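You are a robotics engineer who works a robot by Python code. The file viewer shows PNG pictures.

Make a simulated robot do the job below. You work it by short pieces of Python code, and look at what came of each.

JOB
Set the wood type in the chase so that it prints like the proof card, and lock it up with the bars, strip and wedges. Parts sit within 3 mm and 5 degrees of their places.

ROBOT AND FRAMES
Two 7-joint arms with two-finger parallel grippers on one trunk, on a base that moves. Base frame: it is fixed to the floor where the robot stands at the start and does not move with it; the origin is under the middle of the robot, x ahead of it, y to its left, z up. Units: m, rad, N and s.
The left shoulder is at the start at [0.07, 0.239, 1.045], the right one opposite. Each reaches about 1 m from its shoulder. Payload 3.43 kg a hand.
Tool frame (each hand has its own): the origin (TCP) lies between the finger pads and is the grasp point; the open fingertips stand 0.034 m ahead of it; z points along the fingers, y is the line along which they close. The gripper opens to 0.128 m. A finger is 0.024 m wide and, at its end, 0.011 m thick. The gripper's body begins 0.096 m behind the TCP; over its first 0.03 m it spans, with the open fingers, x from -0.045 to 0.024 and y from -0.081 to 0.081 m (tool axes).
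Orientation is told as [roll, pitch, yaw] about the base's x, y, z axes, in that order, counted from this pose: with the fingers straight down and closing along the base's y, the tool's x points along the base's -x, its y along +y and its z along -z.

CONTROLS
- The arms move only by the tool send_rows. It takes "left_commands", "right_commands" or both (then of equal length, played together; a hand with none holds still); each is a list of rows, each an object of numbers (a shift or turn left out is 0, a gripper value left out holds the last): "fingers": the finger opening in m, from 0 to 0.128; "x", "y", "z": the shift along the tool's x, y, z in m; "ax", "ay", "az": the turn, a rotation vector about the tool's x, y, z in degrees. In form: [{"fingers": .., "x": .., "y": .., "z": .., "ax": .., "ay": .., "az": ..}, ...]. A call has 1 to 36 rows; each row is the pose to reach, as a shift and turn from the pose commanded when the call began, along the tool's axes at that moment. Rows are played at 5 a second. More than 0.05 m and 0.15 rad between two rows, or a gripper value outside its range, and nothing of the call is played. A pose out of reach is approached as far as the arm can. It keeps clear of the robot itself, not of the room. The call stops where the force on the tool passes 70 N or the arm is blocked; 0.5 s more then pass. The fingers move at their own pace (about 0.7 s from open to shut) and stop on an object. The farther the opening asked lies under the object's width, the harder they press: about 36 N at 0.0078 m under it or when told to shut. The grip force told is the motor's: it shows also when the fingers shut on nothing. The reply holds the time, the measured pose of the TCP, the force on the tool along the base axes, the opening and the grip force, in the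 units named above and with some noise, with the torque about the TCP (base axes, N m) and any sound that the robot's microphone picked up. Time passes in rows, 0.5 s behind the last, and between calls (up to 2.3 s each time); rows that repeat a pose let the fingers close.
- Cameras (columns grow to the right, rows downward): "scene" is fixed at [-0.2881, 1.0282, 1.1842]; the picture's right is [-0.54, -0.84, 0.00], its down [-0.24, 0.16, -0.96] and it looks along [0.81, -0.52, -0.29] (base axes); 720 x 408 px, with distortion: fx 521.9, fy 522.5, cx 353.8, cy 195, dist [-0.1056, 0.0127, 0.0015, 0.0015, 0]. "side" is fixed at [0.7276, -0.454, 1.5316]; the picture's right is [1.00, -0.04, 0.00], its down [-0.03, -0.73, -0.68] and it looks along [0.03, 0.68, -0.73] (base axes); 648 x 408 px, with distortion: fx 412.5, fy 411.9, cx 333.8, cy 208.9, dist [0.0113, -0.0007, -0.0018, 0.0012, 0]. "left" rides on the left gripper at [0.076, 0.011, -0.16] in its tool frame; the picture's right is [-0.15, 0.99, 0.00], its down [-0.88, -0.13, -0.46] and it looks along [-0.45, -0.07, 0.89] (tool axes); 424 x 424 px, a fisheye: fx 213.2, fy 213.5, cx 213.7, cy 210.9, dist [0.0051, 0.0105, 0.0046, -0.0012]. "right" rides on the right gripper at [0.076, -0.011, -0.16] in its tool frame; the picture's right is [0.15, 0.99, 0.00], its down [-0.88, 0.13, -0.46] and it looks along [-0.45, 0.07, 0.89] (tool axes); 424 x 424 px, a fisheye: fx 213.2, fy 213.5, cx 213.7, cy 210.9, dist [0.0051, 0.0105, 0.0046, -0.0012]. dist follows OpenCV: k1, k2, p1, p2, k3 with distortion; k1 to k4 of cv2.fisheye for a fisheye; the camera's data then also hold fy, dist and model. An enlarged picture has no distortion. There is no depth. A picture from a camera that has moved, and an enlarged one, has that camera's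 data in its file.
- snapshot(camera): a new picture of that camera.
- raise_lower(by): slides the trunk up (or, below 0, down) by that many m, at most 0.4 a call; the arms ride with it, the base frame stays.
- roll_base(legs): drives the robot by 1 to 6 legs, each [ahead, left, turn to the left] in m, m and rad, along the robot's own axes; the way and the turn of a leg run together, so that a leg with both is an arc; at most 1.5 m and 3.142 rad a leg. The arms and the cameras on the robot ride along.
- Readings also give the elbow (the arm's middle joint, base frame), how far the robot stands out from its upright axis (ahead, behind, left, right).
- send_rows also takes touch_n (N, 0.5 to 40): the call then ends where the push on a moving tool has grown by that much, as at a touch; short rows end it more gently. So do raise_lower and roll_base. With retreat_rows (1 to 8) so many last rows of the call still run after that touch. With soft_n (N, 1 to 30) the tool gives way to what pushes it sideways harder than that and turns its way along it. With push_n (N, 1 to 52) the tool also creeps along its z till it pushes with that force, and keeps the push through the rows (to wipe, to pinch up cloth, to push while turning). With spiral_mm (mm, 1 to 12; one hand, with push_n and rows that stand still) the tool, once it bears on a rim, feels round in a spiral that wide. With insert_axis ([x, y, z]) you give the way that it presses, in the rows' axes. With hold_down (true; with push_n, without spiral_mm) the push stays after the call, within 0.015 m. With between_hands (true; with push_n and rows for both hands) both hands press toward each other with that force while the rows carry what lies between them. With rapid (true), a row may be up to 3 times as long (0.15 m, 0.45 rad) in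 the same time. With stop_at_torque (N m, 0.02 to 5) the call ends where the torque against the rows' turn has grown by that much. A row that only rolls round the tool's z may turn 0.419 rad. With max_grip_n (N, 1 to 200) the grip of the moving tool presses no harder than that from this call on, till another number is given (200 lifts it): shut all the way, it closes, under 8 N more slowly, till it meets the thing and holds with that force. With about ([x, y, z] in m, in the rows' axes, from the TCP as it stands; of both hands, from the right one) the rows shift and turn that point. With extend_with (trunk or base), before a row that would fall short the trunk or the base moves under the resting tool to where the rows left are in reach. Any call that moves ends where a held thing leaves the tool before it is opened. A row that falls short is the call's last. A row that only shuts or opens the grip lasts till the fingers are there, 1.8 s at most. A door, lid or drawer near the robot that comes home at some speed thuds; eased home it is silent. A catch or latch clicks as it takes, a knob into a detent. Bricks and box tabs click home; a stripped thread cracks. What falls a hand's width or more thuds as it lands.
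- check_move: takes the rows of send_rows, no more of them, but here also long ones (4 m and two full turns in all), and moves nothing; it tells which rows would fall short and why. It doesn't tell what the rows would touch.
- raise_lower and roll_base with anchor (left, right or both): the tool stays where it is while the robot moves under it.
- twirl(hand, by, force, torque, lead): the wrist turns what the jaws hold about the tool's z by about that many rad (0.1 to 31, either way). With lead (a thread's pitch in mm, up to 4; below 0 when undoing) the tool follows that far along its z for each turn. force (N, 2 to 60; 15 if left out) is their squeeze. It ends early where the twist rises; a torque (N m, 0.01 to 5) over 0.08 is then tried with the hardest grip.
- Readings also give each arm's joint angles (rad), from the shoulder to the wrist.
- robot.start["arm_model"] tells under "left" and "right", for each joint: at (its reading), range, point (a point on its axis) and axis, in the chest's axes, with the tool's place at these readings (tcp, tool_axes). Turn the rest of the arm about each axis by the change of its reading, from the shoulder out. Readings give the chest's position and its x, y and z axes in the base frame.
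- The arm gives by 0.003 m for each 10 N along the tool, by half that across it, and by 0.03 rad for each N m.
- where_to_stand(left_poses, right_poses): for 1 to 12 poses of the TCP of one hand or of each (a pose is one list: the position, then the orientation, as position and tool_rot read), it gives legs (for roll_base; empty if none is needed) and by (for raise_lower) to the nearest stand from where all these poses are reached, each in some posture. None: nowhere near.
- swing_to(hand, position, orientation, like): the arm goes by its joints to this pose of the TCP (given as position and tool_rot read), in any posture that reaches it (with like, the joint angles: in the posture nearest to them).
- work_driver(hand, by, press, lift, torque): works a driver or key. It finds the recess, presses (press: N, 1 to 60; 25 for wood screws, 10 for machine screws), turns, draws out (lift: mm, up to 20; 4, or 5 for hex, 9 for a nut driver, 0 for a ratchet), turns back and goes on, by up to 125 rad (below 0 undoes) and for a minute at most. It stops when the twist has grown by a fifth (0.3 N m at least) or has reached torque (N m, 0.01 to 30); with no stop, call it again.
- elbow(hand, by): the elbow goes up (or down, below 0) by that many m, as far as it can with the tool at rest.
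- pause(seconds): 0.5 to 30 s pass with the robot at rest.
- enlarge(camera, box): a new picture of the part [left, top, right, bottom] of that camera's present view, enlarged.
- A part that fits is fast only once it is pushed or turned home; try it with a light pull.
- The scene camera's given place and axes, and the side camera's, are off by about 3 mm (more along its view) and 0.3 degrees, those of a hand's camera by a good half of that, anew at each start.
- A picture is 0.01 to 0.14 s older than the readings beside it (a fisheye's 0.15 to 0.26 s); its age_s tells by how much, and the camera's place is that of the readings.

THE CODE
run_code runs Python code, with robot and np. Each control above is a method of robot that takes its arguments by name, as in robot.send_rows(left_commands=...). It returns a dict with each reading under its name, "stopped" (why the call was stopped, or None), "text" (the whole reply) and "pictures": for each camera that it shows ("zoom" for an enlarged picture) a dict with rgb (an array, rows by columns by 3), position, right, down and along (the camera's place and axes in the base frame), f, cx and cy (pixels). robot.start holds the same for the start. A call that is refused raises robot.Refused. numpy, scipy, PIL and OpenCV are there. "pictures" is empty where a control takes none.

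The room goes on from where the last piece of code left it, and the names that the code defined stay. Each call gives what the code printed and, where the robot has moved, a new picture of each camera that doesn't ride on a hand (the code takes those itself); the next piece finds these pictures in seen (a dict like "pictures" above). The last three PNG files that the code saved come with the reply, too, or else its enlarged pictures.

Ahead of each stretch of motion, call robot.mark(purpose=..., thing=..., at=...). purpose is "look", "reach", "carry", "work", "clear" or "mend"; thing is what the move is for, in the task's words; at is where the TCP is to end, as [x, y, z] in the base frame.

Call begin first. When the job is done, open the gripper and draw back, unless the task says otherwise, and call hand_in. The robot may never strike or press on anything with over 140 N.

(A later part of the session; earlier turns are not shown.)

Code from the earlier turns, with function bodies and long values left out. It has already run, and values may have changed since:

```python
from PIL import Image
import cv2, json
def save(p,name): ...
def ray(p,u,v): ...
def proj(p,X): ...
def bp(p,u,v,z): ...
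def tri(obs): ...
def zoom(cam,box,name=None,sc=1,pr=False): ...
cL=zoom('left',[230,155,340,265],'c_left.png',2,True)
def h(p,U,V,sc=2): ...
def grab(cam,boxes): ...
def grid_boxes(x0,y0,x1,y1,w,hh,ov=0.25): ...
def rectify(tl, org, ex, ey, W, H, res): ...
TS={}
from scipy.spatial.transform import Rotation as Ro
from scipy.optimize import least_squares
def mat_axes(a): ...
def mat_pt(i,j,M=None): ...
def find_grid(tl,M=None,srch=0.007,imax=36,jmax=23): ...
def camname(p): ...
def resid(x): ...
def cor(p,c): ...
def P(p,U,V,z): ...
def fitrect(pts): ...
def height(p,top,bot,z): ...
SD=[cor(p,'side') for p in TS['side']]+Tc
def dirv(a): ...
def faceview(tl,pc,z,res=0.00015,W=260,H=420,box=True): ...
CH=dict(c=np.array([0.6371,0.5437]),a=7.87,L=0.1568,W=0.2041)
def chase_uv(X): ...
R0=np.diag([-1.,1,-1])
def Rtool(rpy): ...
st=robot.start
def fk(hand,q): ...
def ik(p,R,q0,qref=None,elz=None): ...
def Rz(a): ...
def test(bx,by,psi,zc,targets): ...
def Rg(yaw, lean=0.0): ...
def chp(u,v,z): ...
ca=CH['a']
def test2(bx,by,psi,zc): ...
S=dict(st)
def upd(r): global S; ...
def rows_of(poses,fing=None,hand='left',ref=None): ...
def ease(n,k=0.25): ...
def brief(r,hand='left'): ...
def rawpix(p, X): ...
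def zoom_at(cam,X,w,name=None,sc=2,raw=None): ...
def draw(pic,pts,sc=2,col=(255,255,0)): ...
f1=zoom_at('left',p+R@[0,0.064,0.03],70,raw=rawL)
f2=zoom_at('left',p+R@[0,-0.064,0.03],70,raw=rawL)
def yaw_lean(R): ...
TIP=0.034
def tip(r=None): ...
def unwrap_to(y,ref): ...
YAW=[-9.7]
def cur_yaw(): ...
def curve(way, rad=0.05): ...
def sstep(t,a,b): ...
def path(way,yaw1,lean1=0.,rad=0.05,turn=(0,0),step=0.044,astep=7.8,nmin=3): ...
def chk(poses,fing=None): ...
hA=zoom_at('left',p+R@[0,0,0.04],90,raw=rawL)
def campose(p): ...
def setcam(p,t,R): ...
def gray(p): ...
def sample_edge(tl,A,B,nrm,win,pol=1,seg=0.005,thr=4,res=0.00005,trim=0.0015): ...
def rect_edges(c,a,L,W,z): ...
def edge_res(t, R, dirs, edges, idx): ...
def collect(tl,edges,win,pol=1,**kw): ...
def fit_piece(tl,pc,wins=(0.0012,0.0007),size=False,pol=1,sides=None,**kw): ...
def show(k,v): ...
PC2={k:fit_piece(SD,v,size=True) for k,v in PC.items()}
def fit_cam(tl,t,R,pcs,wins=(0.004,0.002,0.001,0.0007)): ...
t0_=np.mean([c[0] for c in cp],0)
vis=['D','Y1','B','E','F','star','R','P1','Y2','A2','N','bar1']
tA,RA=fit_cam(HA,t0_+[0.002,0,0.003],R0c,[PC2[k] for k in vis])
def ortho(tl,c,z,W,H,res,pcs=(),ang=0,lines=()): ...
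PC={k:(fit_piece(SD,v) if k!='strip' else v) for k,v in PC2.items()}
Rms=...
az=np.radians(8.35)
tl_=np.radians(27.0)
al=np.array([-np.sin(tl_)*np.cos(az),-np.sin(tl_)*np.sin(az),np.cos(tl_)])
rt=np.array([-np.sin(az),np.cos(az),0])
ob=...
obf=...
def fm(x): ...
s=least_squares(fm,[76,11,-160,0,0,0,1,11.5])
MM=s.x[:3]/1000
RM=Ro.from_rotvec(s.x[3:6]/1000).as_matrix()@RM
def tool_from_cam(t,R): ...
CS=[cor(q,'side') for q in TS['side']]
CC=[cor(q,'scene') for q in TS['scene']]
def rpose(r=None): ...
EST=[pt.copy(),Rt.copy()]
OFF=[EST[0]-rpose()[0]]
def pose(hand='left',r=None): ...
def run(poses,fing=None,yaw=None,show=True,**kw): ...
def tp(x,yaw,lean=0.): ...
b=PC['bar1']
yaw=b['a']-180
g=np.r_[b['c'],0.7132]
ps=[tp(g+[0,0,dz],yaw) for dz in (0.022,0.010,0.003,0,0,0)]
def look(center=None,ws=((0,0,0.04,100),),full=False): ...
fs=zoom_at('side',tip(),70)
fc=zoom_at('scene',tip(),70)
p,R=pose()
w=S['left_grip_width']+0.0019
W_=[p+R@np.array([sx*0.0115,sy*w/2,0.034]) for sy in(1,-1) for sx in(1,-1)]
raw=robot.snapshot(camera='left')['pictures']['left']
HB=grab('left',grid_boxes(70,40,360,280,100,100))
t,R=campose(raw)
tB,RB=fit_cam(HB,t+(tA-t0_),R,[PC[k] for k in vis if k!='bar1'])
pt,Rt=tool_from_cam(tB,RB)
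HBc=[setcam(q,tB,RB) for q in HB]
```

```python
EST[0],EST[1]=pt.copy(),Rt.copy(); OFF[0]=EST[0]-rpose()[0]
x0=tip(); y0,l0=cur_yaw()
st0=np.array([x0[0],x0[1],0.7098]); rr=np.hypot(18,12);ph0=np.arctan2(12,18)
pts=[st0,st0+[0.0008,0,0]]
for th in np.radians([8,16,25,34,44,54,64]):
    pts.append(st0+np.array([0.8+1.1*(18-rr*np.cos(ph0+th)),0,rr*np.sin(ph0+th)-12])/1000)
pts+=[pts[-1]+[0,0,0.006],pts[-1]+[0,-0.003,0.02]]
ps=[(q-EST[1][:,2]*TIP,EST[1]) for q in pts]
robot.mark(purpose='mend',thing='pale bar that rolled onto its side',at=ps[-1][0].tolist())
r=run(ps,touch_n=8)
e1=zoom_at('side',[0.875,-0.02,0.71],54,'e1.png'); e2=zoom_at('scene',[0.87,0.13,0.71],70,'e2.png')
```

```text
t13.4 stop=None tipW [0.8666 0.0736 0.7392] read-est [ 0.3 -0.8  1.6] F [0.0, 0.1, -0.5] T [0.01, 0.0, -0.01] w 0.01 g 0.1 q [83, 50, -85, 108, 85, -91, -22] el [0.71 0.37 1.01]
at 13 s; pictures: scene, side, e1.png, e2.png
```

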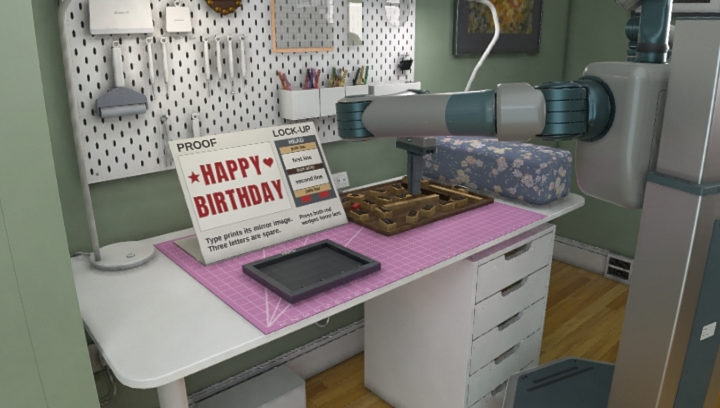

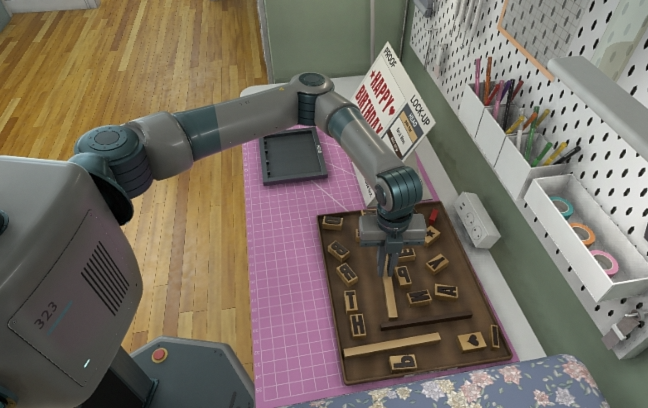

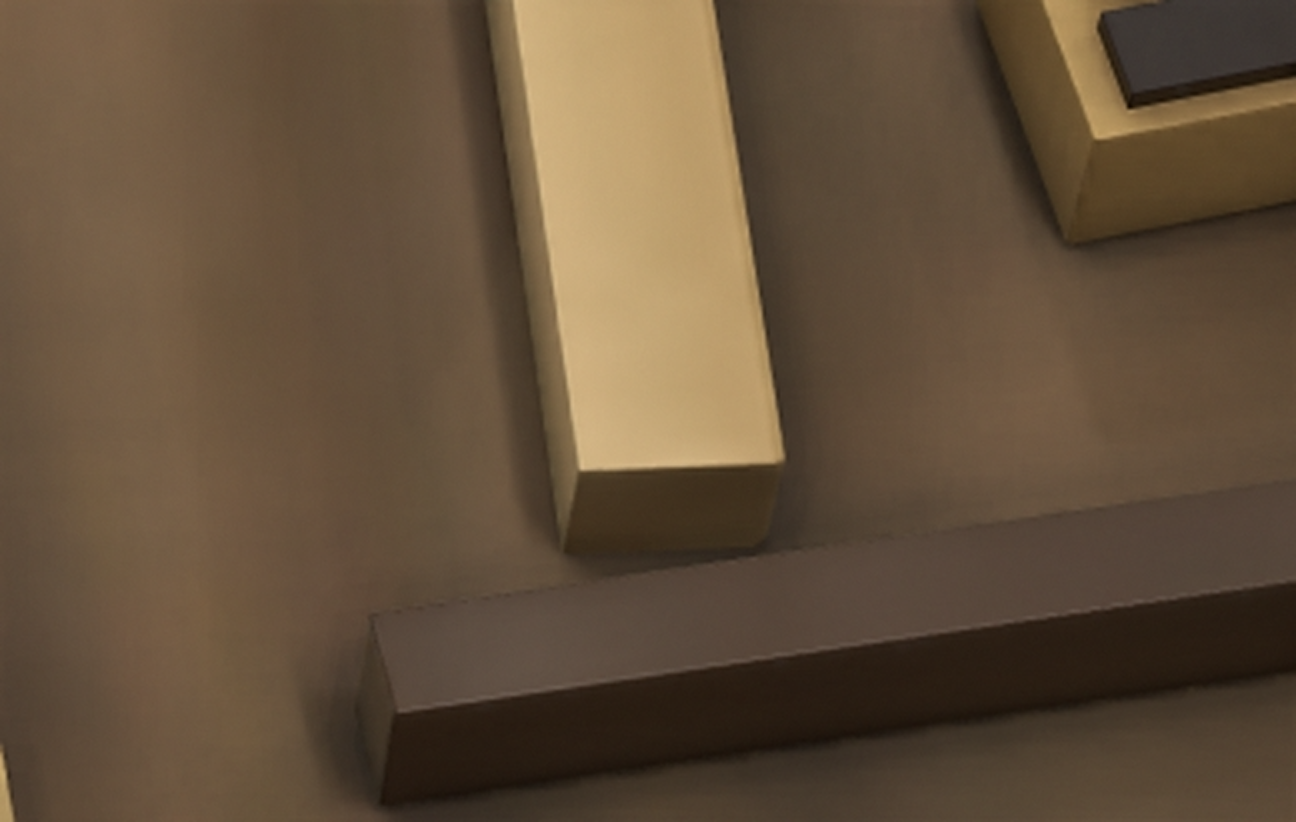

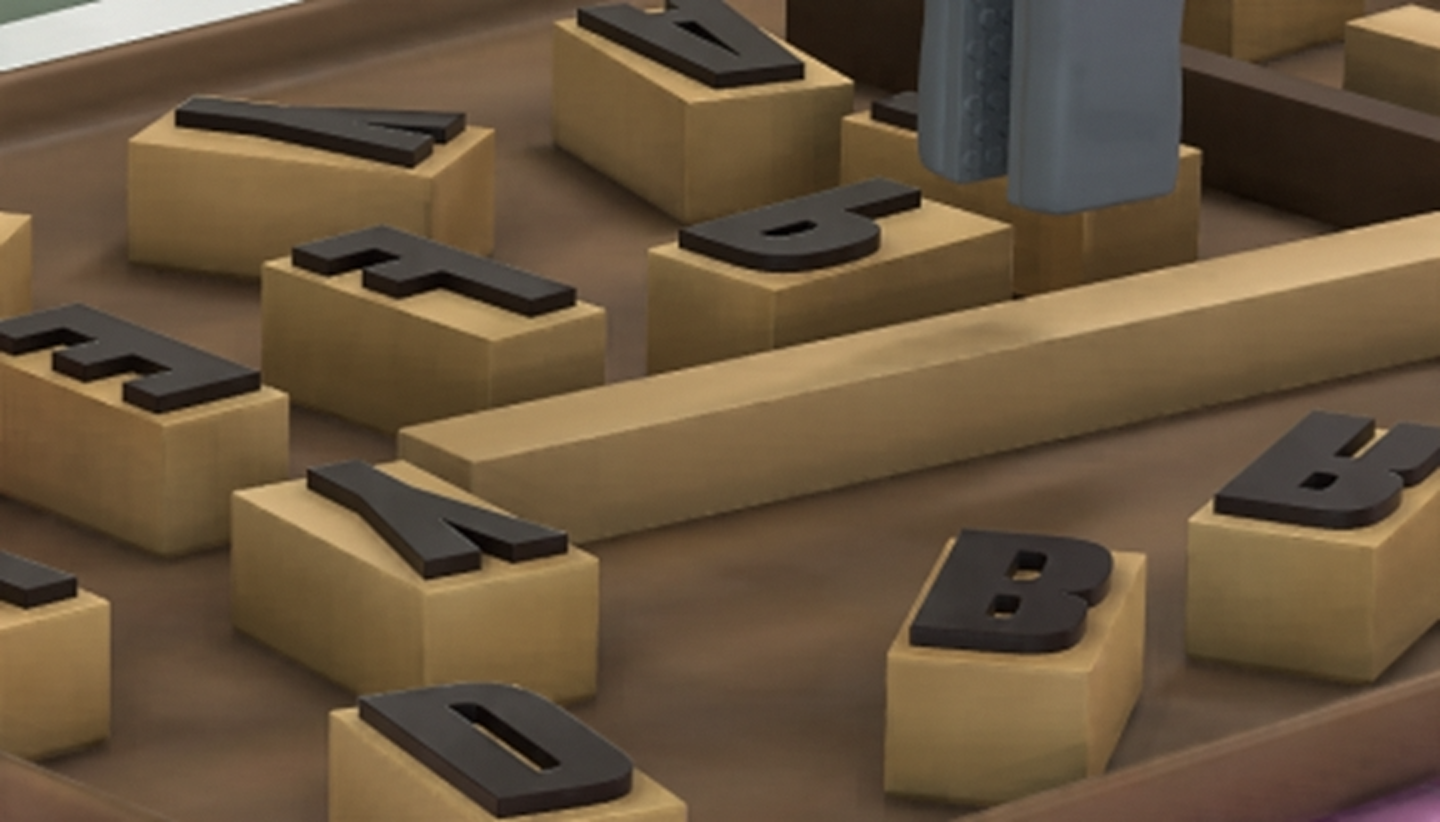

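```python
def Rg(yaw,lean=0.,tilt=0.):
    return Rz(yaw)@R0@Ro.from_euler('y',-lean,degrees=True).as_matrix()@Ro.from_euler('x',tilt,degrees=True).as_matrix()
def tp(x,yaw,lean=0.,tilt=0.):
    R=Rg(yaw,lean,tilt); return (np.array(x,float)-R[:,2]*TIP,R)
def ylt(R):
    # yaw, lean (tilt taken as zero)
    return yaw_lean(R)
ANG=[np.array([-90.4,0,0])]
def cur_ang():
    R=pose()[1]; a0=ANG[0].astype(float)
    s=least_squares(lambda a:Ro.from_matrix(Rg(*a).T@R).as_rotvec(),a0); ANG[0]=s.x; return s.x
def path(way,ang1,rad=0.05,turn=(0,0),turn2=None,step=0.044,astep=7.8,nmin=3,slow0=0.22,slow1=0.22):
    a0=cur_ang(); a1=np.r_[ang1,0,0][:3].astype(float)
    X,ss=curve([tip()]+list(way),rad); L=ss[-1]
    f=sstep(ss,turn[0],L-turn[1]); f2=f if turn2 is None else sstep(ss,turn2[0],L-turn2[1])
    A=a0+(a1-a0)*np.stack([f,f2,f2],1)
    dA=np.diff(A,axis=0); dang=np.linalg.norm(dA,axis=1); ds=np.diff(ss)+np.linalg.norm(dA[:,1:],axis=1)*np.pi/180*TIP
    slow=np.clip(np.minimum(slow0+ss[1:]/0.06,slow1+(L-ss[:-1])/0.06),0,1)
    cost=np.r_[0,np.cumsum(np.maximum(ds/(step*slow),dang/astep))]
    n=max(nmin,int(np.ceil(cost[-1]))); idx=np.interp(np.arange(1,n+1)/n*cost[-1],cost,np.arange(len(ss)))
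    g=lambda B,i: np.array([np.interp(i,np.arange(len(ss)),B[:,k]) for k in range(B.shape[1])])
    return [tp(g(X,i),*g(A,i)) for i in idx],np.interp(idx,np.arange(len(ss)),ss)
def run(poses,fing=None,ang=None,show=True,**kw):
    r=upd(robot.send_rows(left_commands=rows_of(poses,fing),**kw))
    if r['stopped']:
        p,R=rpose(); EST[0]=p+OFF[0]; EST[1]=R
    else: EST[0],EST[1]=poses[-1][0].copy(),poses[-1][1].copy()
    if ang is not None: ANG[0]=np.r_[ang,0,0][:3].astype(float)
    if show:
        print(f"t{r['t']} stop={r['stopped']} tipW {tip().round(4)} read-est {((rpose()[0]+OFF[0]-EST[0])*1000).round(1)} F {r.get('left_mean force',r['left_wrist_force'])} T {r['left_torque']} w {r['left_grip_width']} g {r['left_finger_force']} q {np.degrees(r['left_joint angles']).round(0).astype(int).tolist()} el {np.round(r['left_elbow'],2)}")
    ex=[l for l in r['text'].split('\n') if not l.startswith(('t:','left_','right_','trunk','robot x','stands','chest','left joints allow'))]
    if ex: print('   >>',ex)
    return r
CAMOFF=[np.array([1.25,-1.6,-1.05])/1000]
INTRAY=set(PC)-{'bar1'}
def fit_cam(tl,t,R,pcs,wins=(0.004,0.002,0.001,0.0007),verbose=False):
    ed=[e for v in pcs for e in rect_edges(v['c'],v['a'],v['L'],v['W'],v['z'])]; t00,R00=t.copy(),R.copy()
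    for win in wins:
        tl2=[setcam(p,t,R) for p in tl]; dirs,idx=collect(tl2,ed,win,1,seg=0.008)
        w0=Ro.from_matrix(R@R00.T).as_rotvec()*200
        f=lambda x: np.r_[edge_res(t+x[:3]/1000,Ro.from_rotvec(x[3:]/200).as_matrix()@R,dirs,ed,idx)*1000,(x[3:]+w0)*0.4,(x[:3]+(t-t00)*1000)*0.03]
        s=least_squares(f,np.zeros(6),loss='cauchy',f_scale=max(0.15,win*200)); t=t+s.x[:3]/1000;R=Ro.from_rotvec(s.x[3:]/200).as_matrix()@R
    return t,R,int((abs(s.fun)<0.25).sum()),len(idx)
def hand_tiles():
    tl=grab('left',grid_boxes(85,50,345,275,100,100,ov=0.15))
    for q in tl: gray(q)
    return tl
def loc_tray(skip=()):
    tl=hand_tiles(); t,R=campose(tl[0]); pt_,_=tool_from_cam(t,R)
    pcs=[PC[k] for k in INTRAY if k not in skip and k!='strip' and np.linalg.norm(PC[k]['c']-pt_[:2])<0.22]
    t2,R2,ni,n=fit_cam(tl,t+CAMOFF[0],R,pcs); p,Rt=tool_from_cam(t2,R2)
    print(f'loc {ni}/{n} camoff {((t2-t)*1000).round(1)} rot {np.degrees(Ro.from_matrix(R2@R.T).as_rotvec()).round(2)} tip err {((p+Rt[:,2]*TIP-tip())*1000).round(1)} ang err {np.degrees(Ro.from_matrix(Rt@EST[1].T).as_rotvec()).round(2)}')
    EST[0],EST[1]=p,Rt; OFF[0]=p-rpose()[0]
    return [setcam(q,t2,R2) for q in tl]
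tl=loc_tray()
lb=fit_piece(tl,dict(PC['bar1'],c=PC['bar1']['c']+[0.030,0],W=0.018,z=0.716),wins=(0.003,0.001,0.0007),size=True);show('lying',lb)
g=np.r_[lb['c']-dirv(lb['a'])[:2]*0.037,0.709]; yaw=lb['a']-180
ps,fr=path([g+[0,0,0.028],g],[yaw],rad=0.012,step=0.03)
fing=[0.028]*len(ps)
print(len(ps),g)
robot.mark(purpose='mend',thing='pale bar that rolled onto its side',at=ps[-1][0].tolist())
r=run(ps+[ps[-1]]*4,fing+[0.028]*3+[0.0],ang=[yaw],max_grip_n=15)
e1=zoom_at('side',tip(),70,'e1.png'); e2=zoom_at('scene',tip(),70,'e2.png')
```

```text
loc 193/194 camoff [ 1.3 -2.3 -2.3] rot [ 0.05 -0.01  0.09] tip err [-1.1  0.8 -1.4] ang err [ 0.02 -0.07  0.  ]
lying [0.8741 0.0751] 89.7 203.0 18.9 [3, 0, 29, 23] 0.02
5 [0.87394959 0.03806994 0.709     ]
t15.7 stop=None tipW [0.8739 0.0381 0.709 ] read-est [ 0.3 -2.7 -1.6] F [0.04, -0.1, -0.37] T [-0.03, -0.01, -0.01] w 0.0184 g 9.7 q [81, 45, -87, 105, 83, -88, -21] el [0.73 0.34 0.99]
at 16 s; pictures: scene, side, e1.png, e2.png
```

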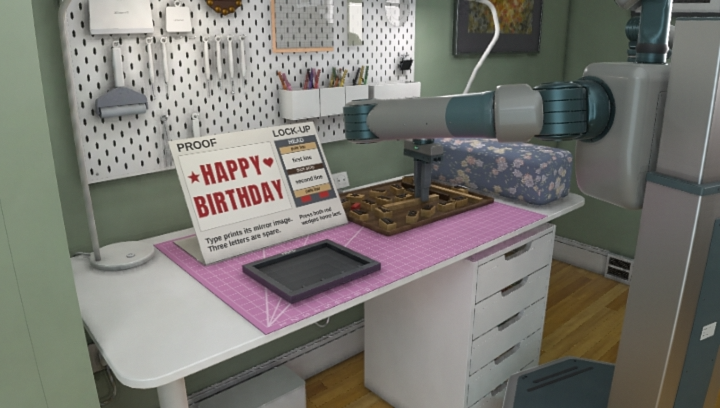

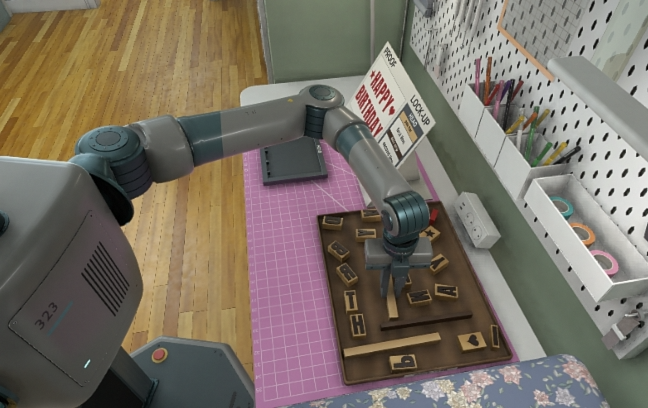

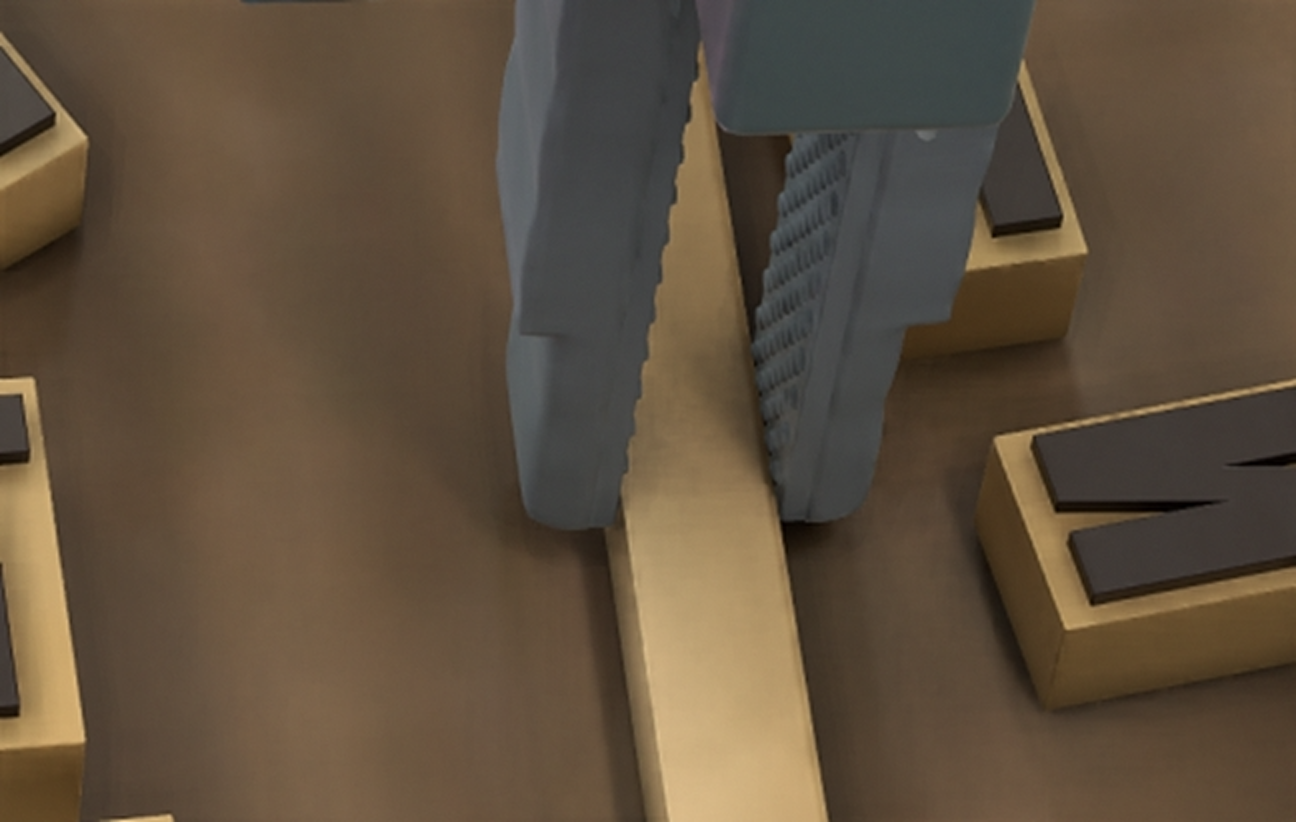

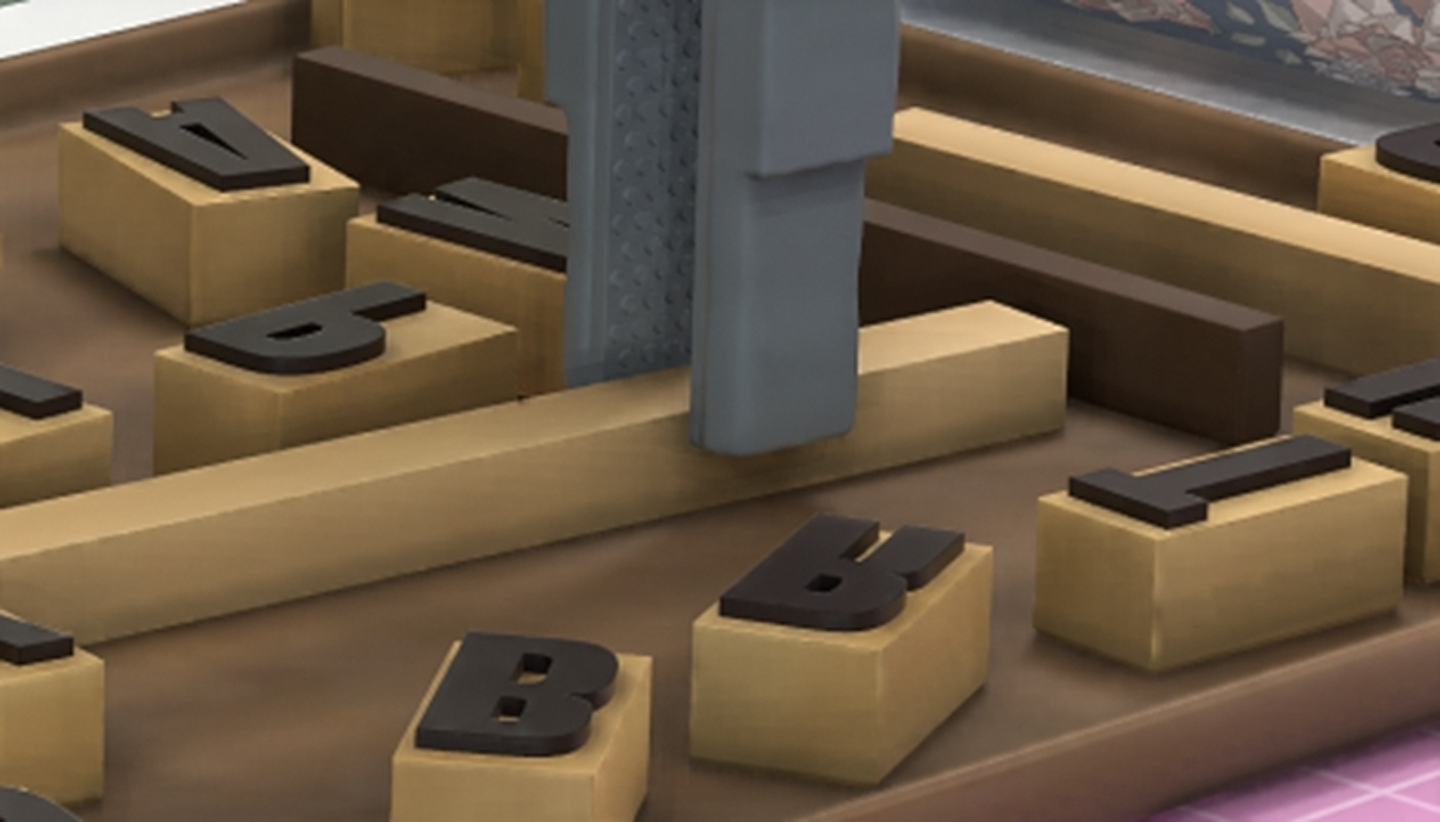

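```python
tl=loc_tray()
lb2=fit_piece(tl,dict(lb,W=0.019,z=0.715),wins=(0.002,0.001,0.0007),size=True);show('lying',lb2)
lb3=fit_piece([cor(e1,'side')],dict(lb2),wins=(0.001,0.0007),size=True);show('side',lb3)
print(tip(),cur_ang())
print('rolled end',tri([h(cor(e2,'scene'),1067,326),h(cor(zoom_at('side',[0.875,-0.02,0.71],54,'e1.png'),'side'),581,470)]))
p,R=pose()
# bar centre and its low base edge in the tool frame
bc=R.T@(np.r_[lb2['c'],0.707]-tip()); edge=R.T@(np.r_[lb2['c']+[0.0095,0],0.699]-tip()); print(bc,edge)
TH=64; Rp=Rg(ca,0,TH)
tgt=chp(0.0785,-0.080,0.7135)-Rp@edge; print('tip at contact',tgt)
t0=tip()
ps,fr=path([t0+[0,0,0.075],[0.70,0.28,0.80],tgt+[0,0,0.06],tgt+[0,0,0.008]],[ca,0,TH],turn=(0.05,0.1),turn2=(0.15,0.04))
chk(ps)
```

```text
loc 135/137 camoff [ 0.8  0.1 -0.5] rot [ 0.03 -0.01  0.  ] tip err [ 0.9 -2.3  1.8] ang err [-0.22  0.03 -0.07]
lying [0.8747 0.075 ] 89.9 203.1 19.2 [2, 3, 40, 27] 0.02
side [0.8751 0.075 ] 89.9 203.1 18.7 [0, 0, 9, 17] 0.02
[0.87488051 0.03579742 0.71083282] [-9.03760544e+01  2.21481553e-01  2.57749367e-02]
rolled end (array([ 0.86487341, -0.02600315,  0.71546873]), array([0.0005, 0.0005]))
[ 0.03925149 -0.00041365  0.00368188] [0.03934523 0.00908939 0.01167708]
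tip at contact [0.68603817 0.47627663 0.72678838]
21 rows: every row is in reach
at 16 s; pictures: scene, side, e1.png
```

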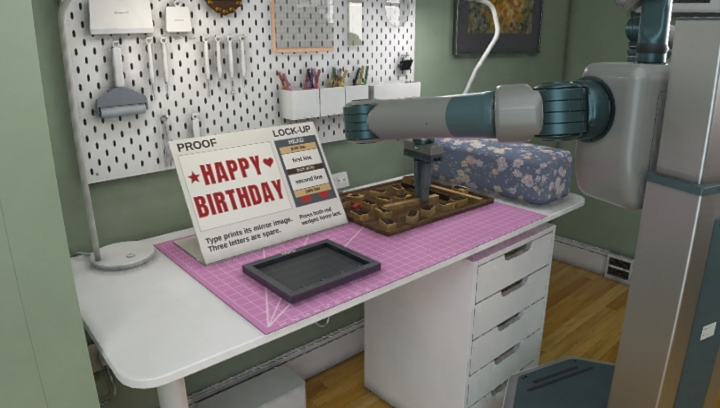

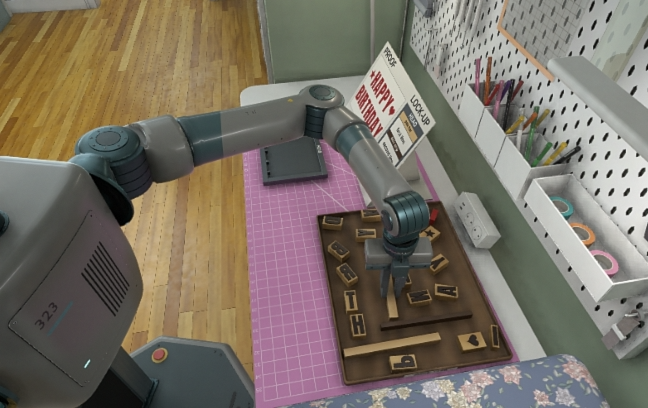

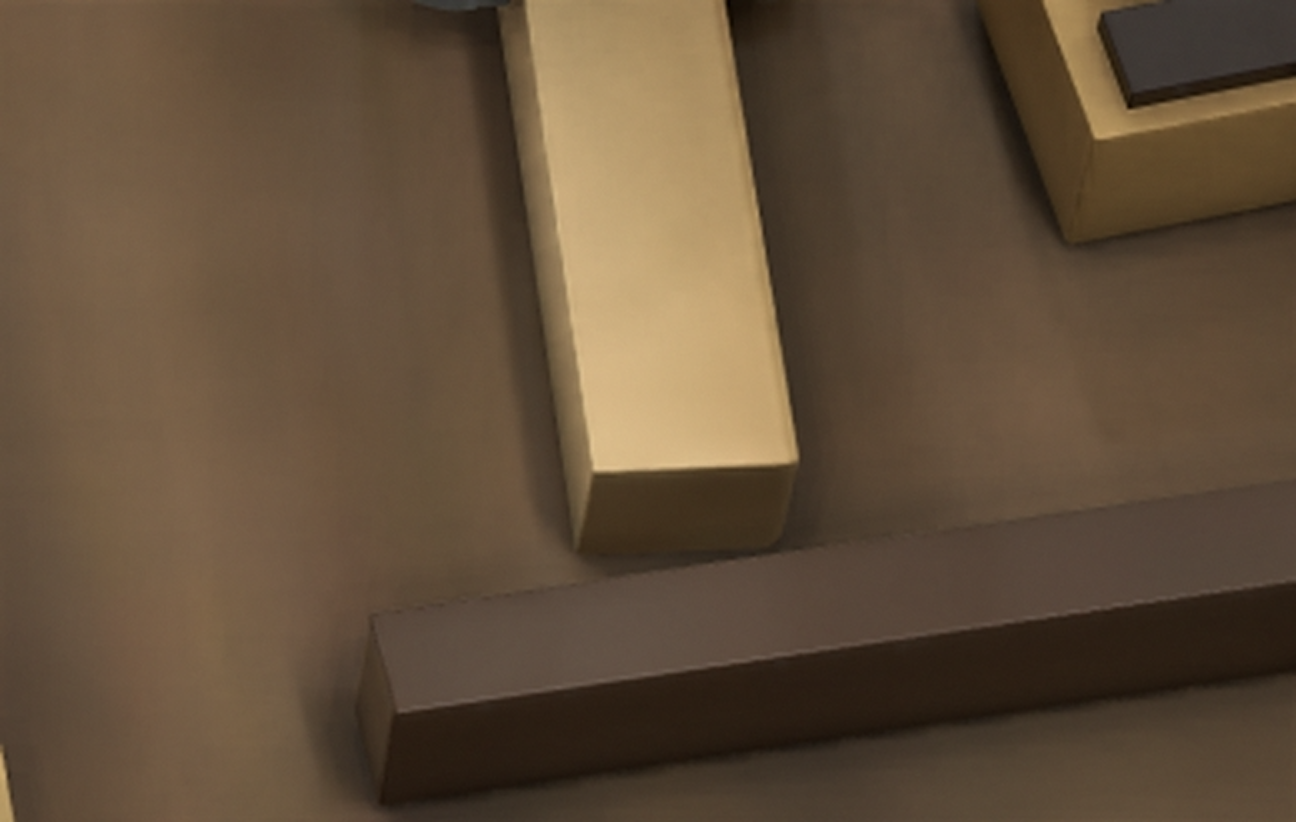

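```python
TH=63.5; Rp=Rg(ca,0,TH)
tgt=chp(0.0785,-0.082,0.7135)-Rp@edge
t0=tip()
ps,fr=path([t0+[0,0,0.075],[0.70,0.28,0.80],tgt+[0,0,0.06],tgt+[0,0,0.010]],[ca,0,TH],turn=(0.05,0.1),turn2=(0.15,0.04))
robot.mark(purpose='mend',thing='pale bar that rolled onto its side',at=ps[-1][0].tolist())
r=run(ps,ang=[ca,0,TH])
raw=robot.snapshot(camera='left')['pictures']['left']
Image.fromarray(cv2.resize(raw['rgb'],None,fx=2,fy=2,interpolation=cv2.INTER_CUBIC)).save('h.png')
p,R=pose(); bar_pts=[tip()+R@(edge+[a,b,c]) for a in(-0.1015,0.1015) for b in(0,-0.019) for c in (0,-0.016)]
e1=zoom_at('side',chp(0.078,0,0.72),108); e2=zoom_at('scene',chp(0.078,0.04,0.74),200)
Image.fromarray(draw(cor(e1,'side'),bar_pts)).save('e1.png');Image.fromarray(draw(cor(e2,'scene'),bar_pts)).save('e2.png')
```

```text
t20.5 stop=None tipW [0.6863 0.4742 0.7368] read-est [-1.9  3.7 -0.4] F [0.1, -0.7, -0.1] T [0.02, 0.02, -0.02] w 0.0183 g 13.4 q [86, 97, -122, 65, 165, -91, -37] el [0.41 0.55 1.02]
at 21 s; pictures: scene, side, h.png, e1.png, e2.png
```

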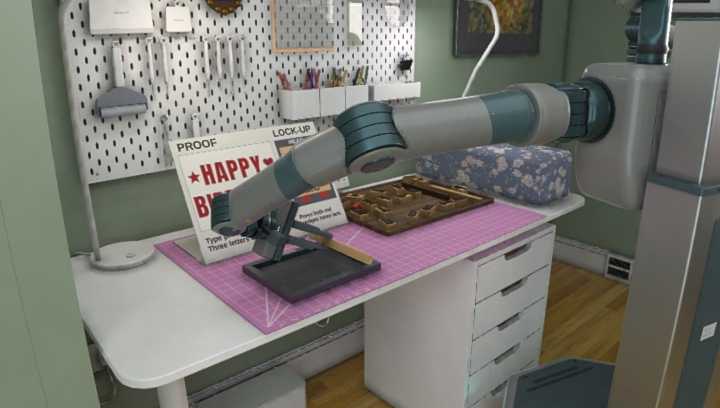

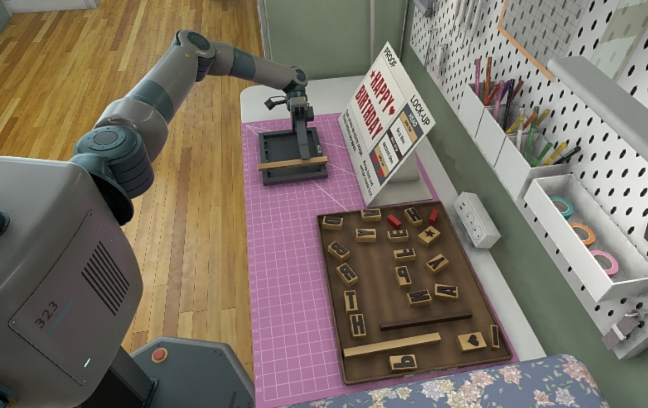

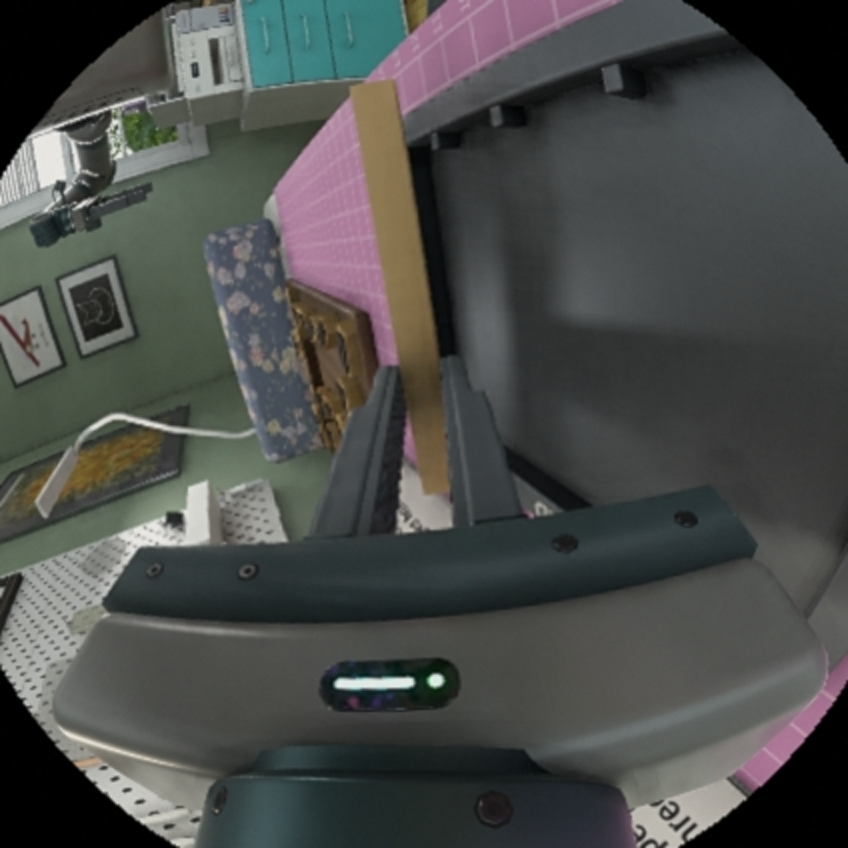

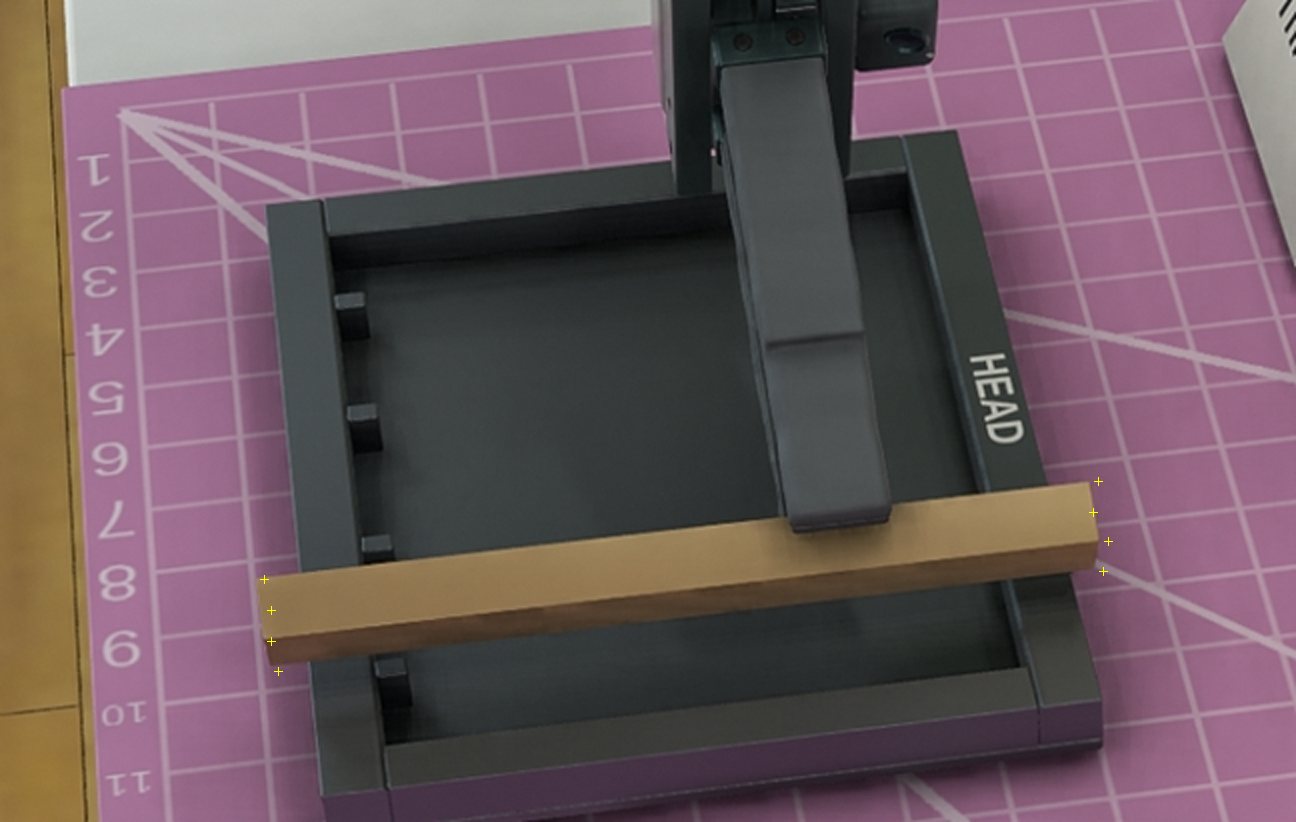

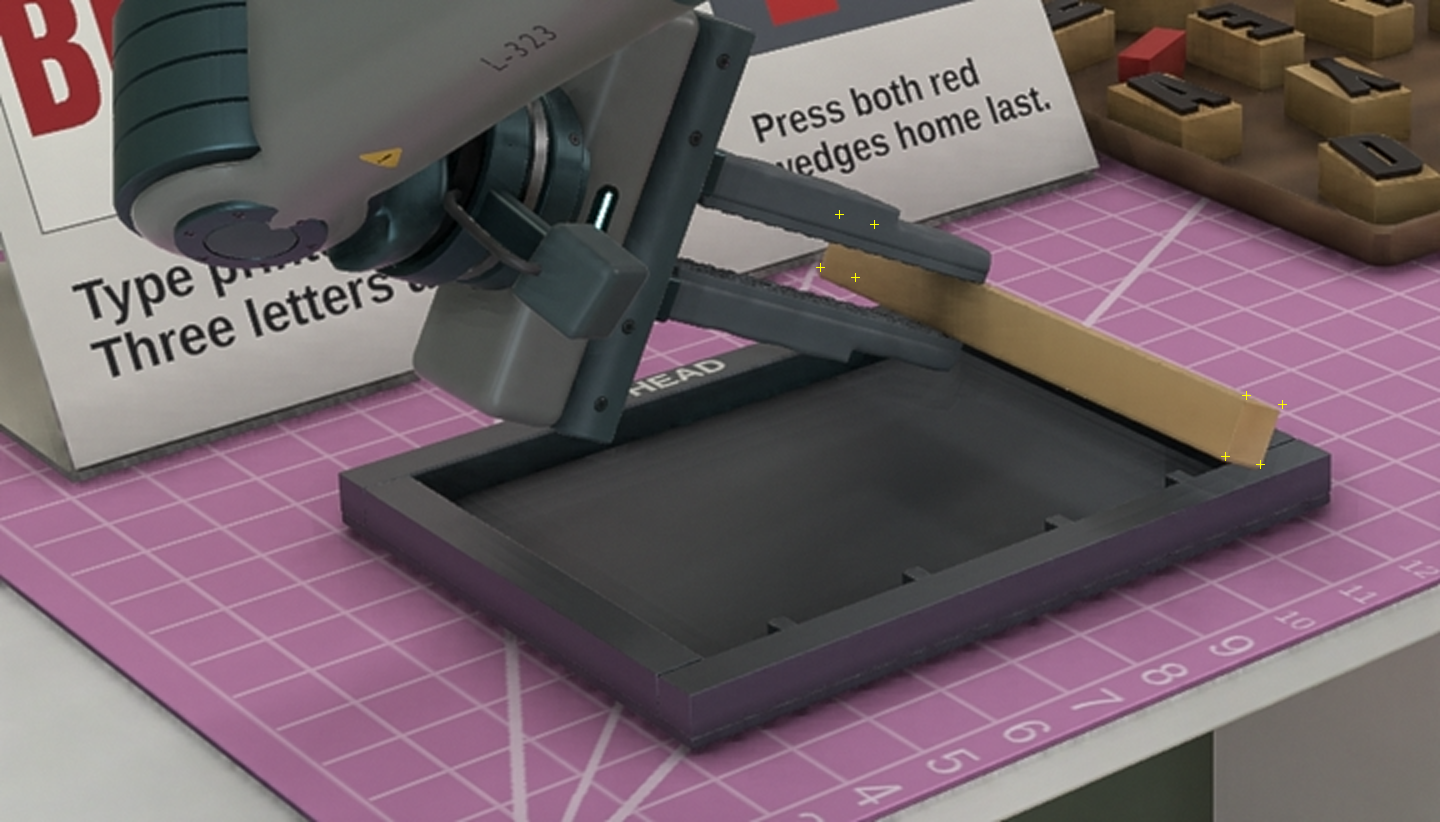

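```python
p,R=pose()
ps=[(p+[0,0,-dz],R) for dz in (0.004,0.007,0.009,0.0105)]
robot.mark(purpose='mend',thing='pale bar that rolled onto its side',at=ps[-1][0].tolist())
r=run(ps+[ps[-1]]*2,touch_n=2)
e2=zoom_at('scene',chp(0.13,-0.08,0.72),100,'e2.png'); e3=zoom_at('scene',chp(0.04,-0.05,0.72),100,'e3.png')
```

```text
t22.1 stop=stopped in row 5 (left hand): the force on the tool changed by as much as was asked; the commanded pose now lies on the row's line, as far along as the tool got tipW [0.6852 0.477  0.7266] read-est [0. 0. 0.] F [-1.4, 0.7, 1.5] T [-0.04, -0.08, -0.02] w 0.0183 g 13.3 q [100, 97, -135, 63, 164, -92, -37] el [0.41 0.55 1.01]
   >> ["stopped in row 5 (left hand): the force on the tool changed by as much as was asked; the commanded pose now lies on the row's line, as far along as the tool got"]
at 22 s; pictures: scene, side, e2.png, e3.png
```

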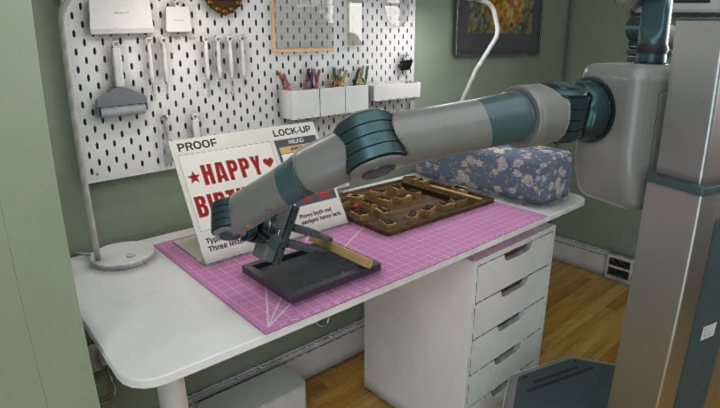

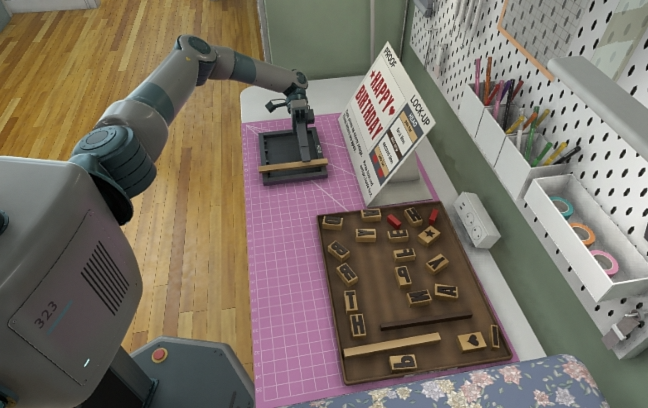

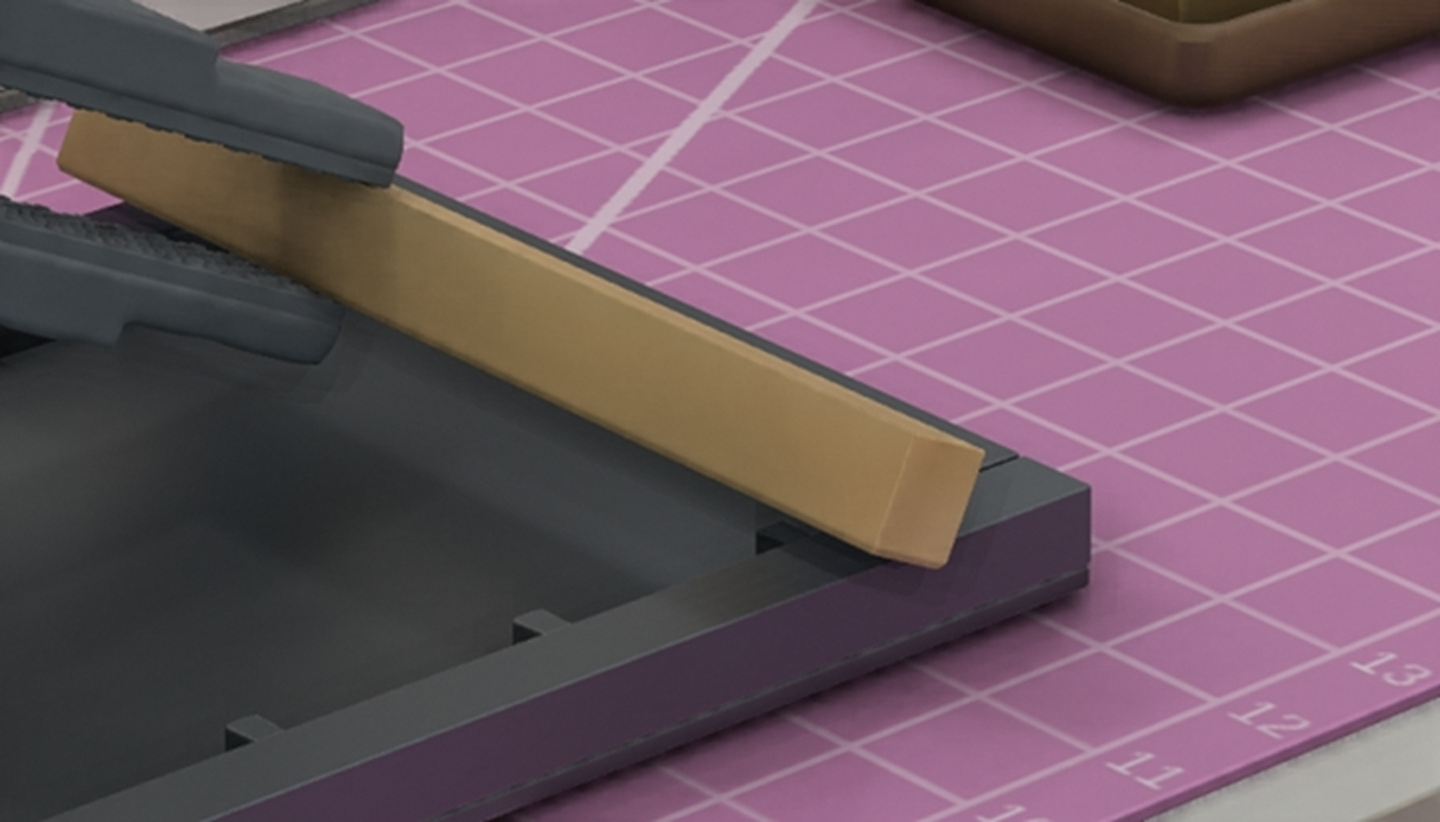

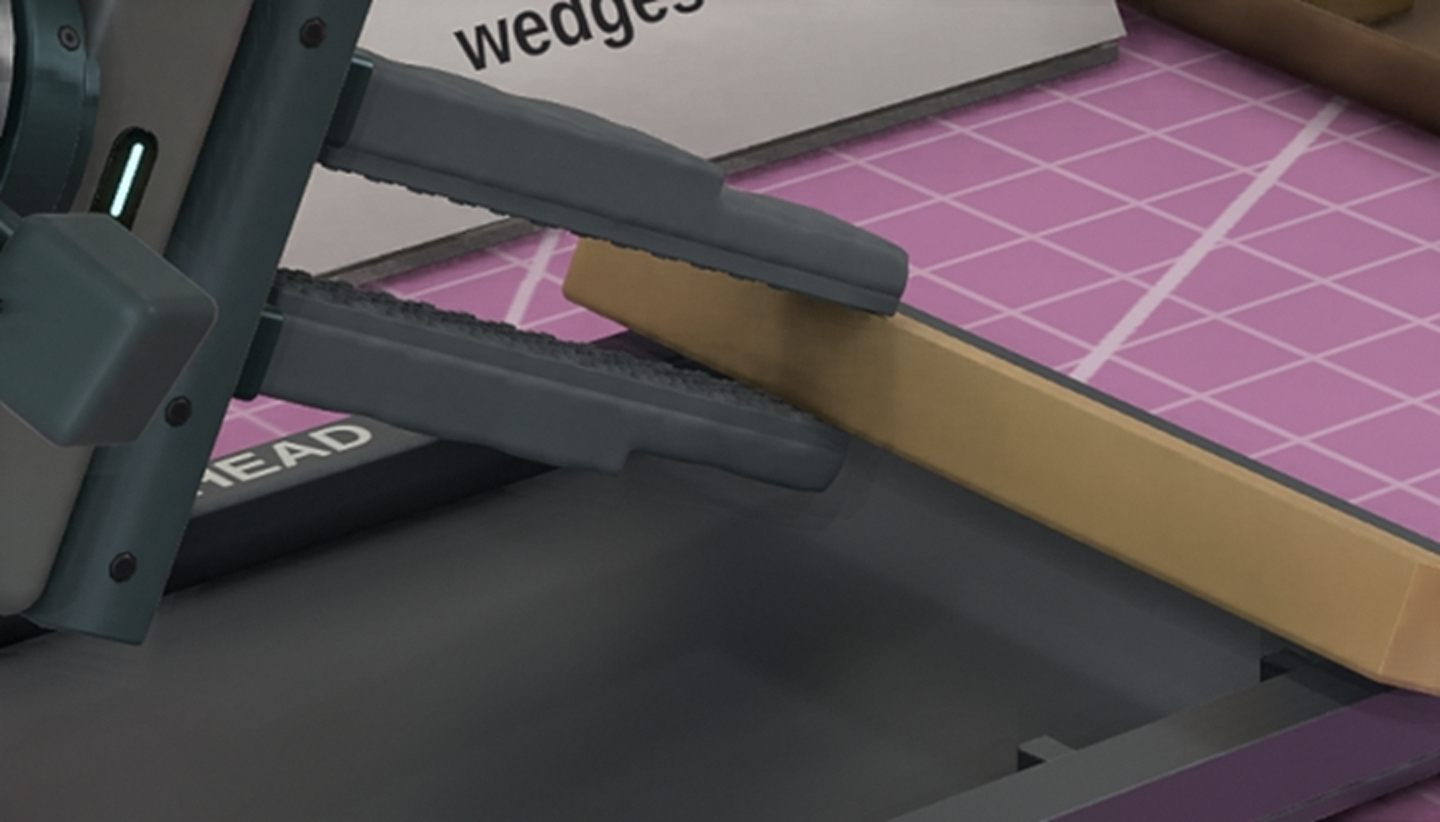

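```python
p,R=pose(); vv=dirv(ca+90); t0=tip()
pre=[(p,R),(p,R),(p+vv*0.004,R),(p+vv*0.009,R),(p+vv*0.014+[0,0,0.002],R)]
EST[0]=pre[-1][0]
hov=chp(0.0795,-0.072,0.7135+0.019+0.018)
ps,fr=path([tip()+[0,0,0.06],hov+[0,0,0.03],hov],[ca,0,0],turn=(0.02,0.01),rad=0.03,slow0=0.4)
EST[0]=p
robot.mark(purpose='mend',thing='pale bar that rolled onto its side',at=ps[-1][0].tolist())
r=run(pre+ps,0.028,ang=[ca,0,0])
HC=hand_tiles(); t,R=campose(HC[0])
Image.fromarray(ortho([setcam(q,t+CAMOFF[0],R) for q in HC],CH['c'],0.7135,1300,1100,0.00025,[CH,dict(CH,L=0.189,W=0.236)],ang=ca)).save('o.png')
e2=zoom_at('scene',chp(0.13,-0.08,0.72),100,'e2.png')
```

```text
t25.9 stop=None tipW [0.6459 0.4722 0.7505] read-est [0.6 0.2 1.8] F [-0.4, 0.3, -0.3] T [0.04, 0.0, 0.02] w 0.0283 g 0.2 q [91, 110, -94, 119, 88, -87, 27] el [0.32 0.55 1.04]
at 26 s; pictures: scene, side, o.png, e2.png
```

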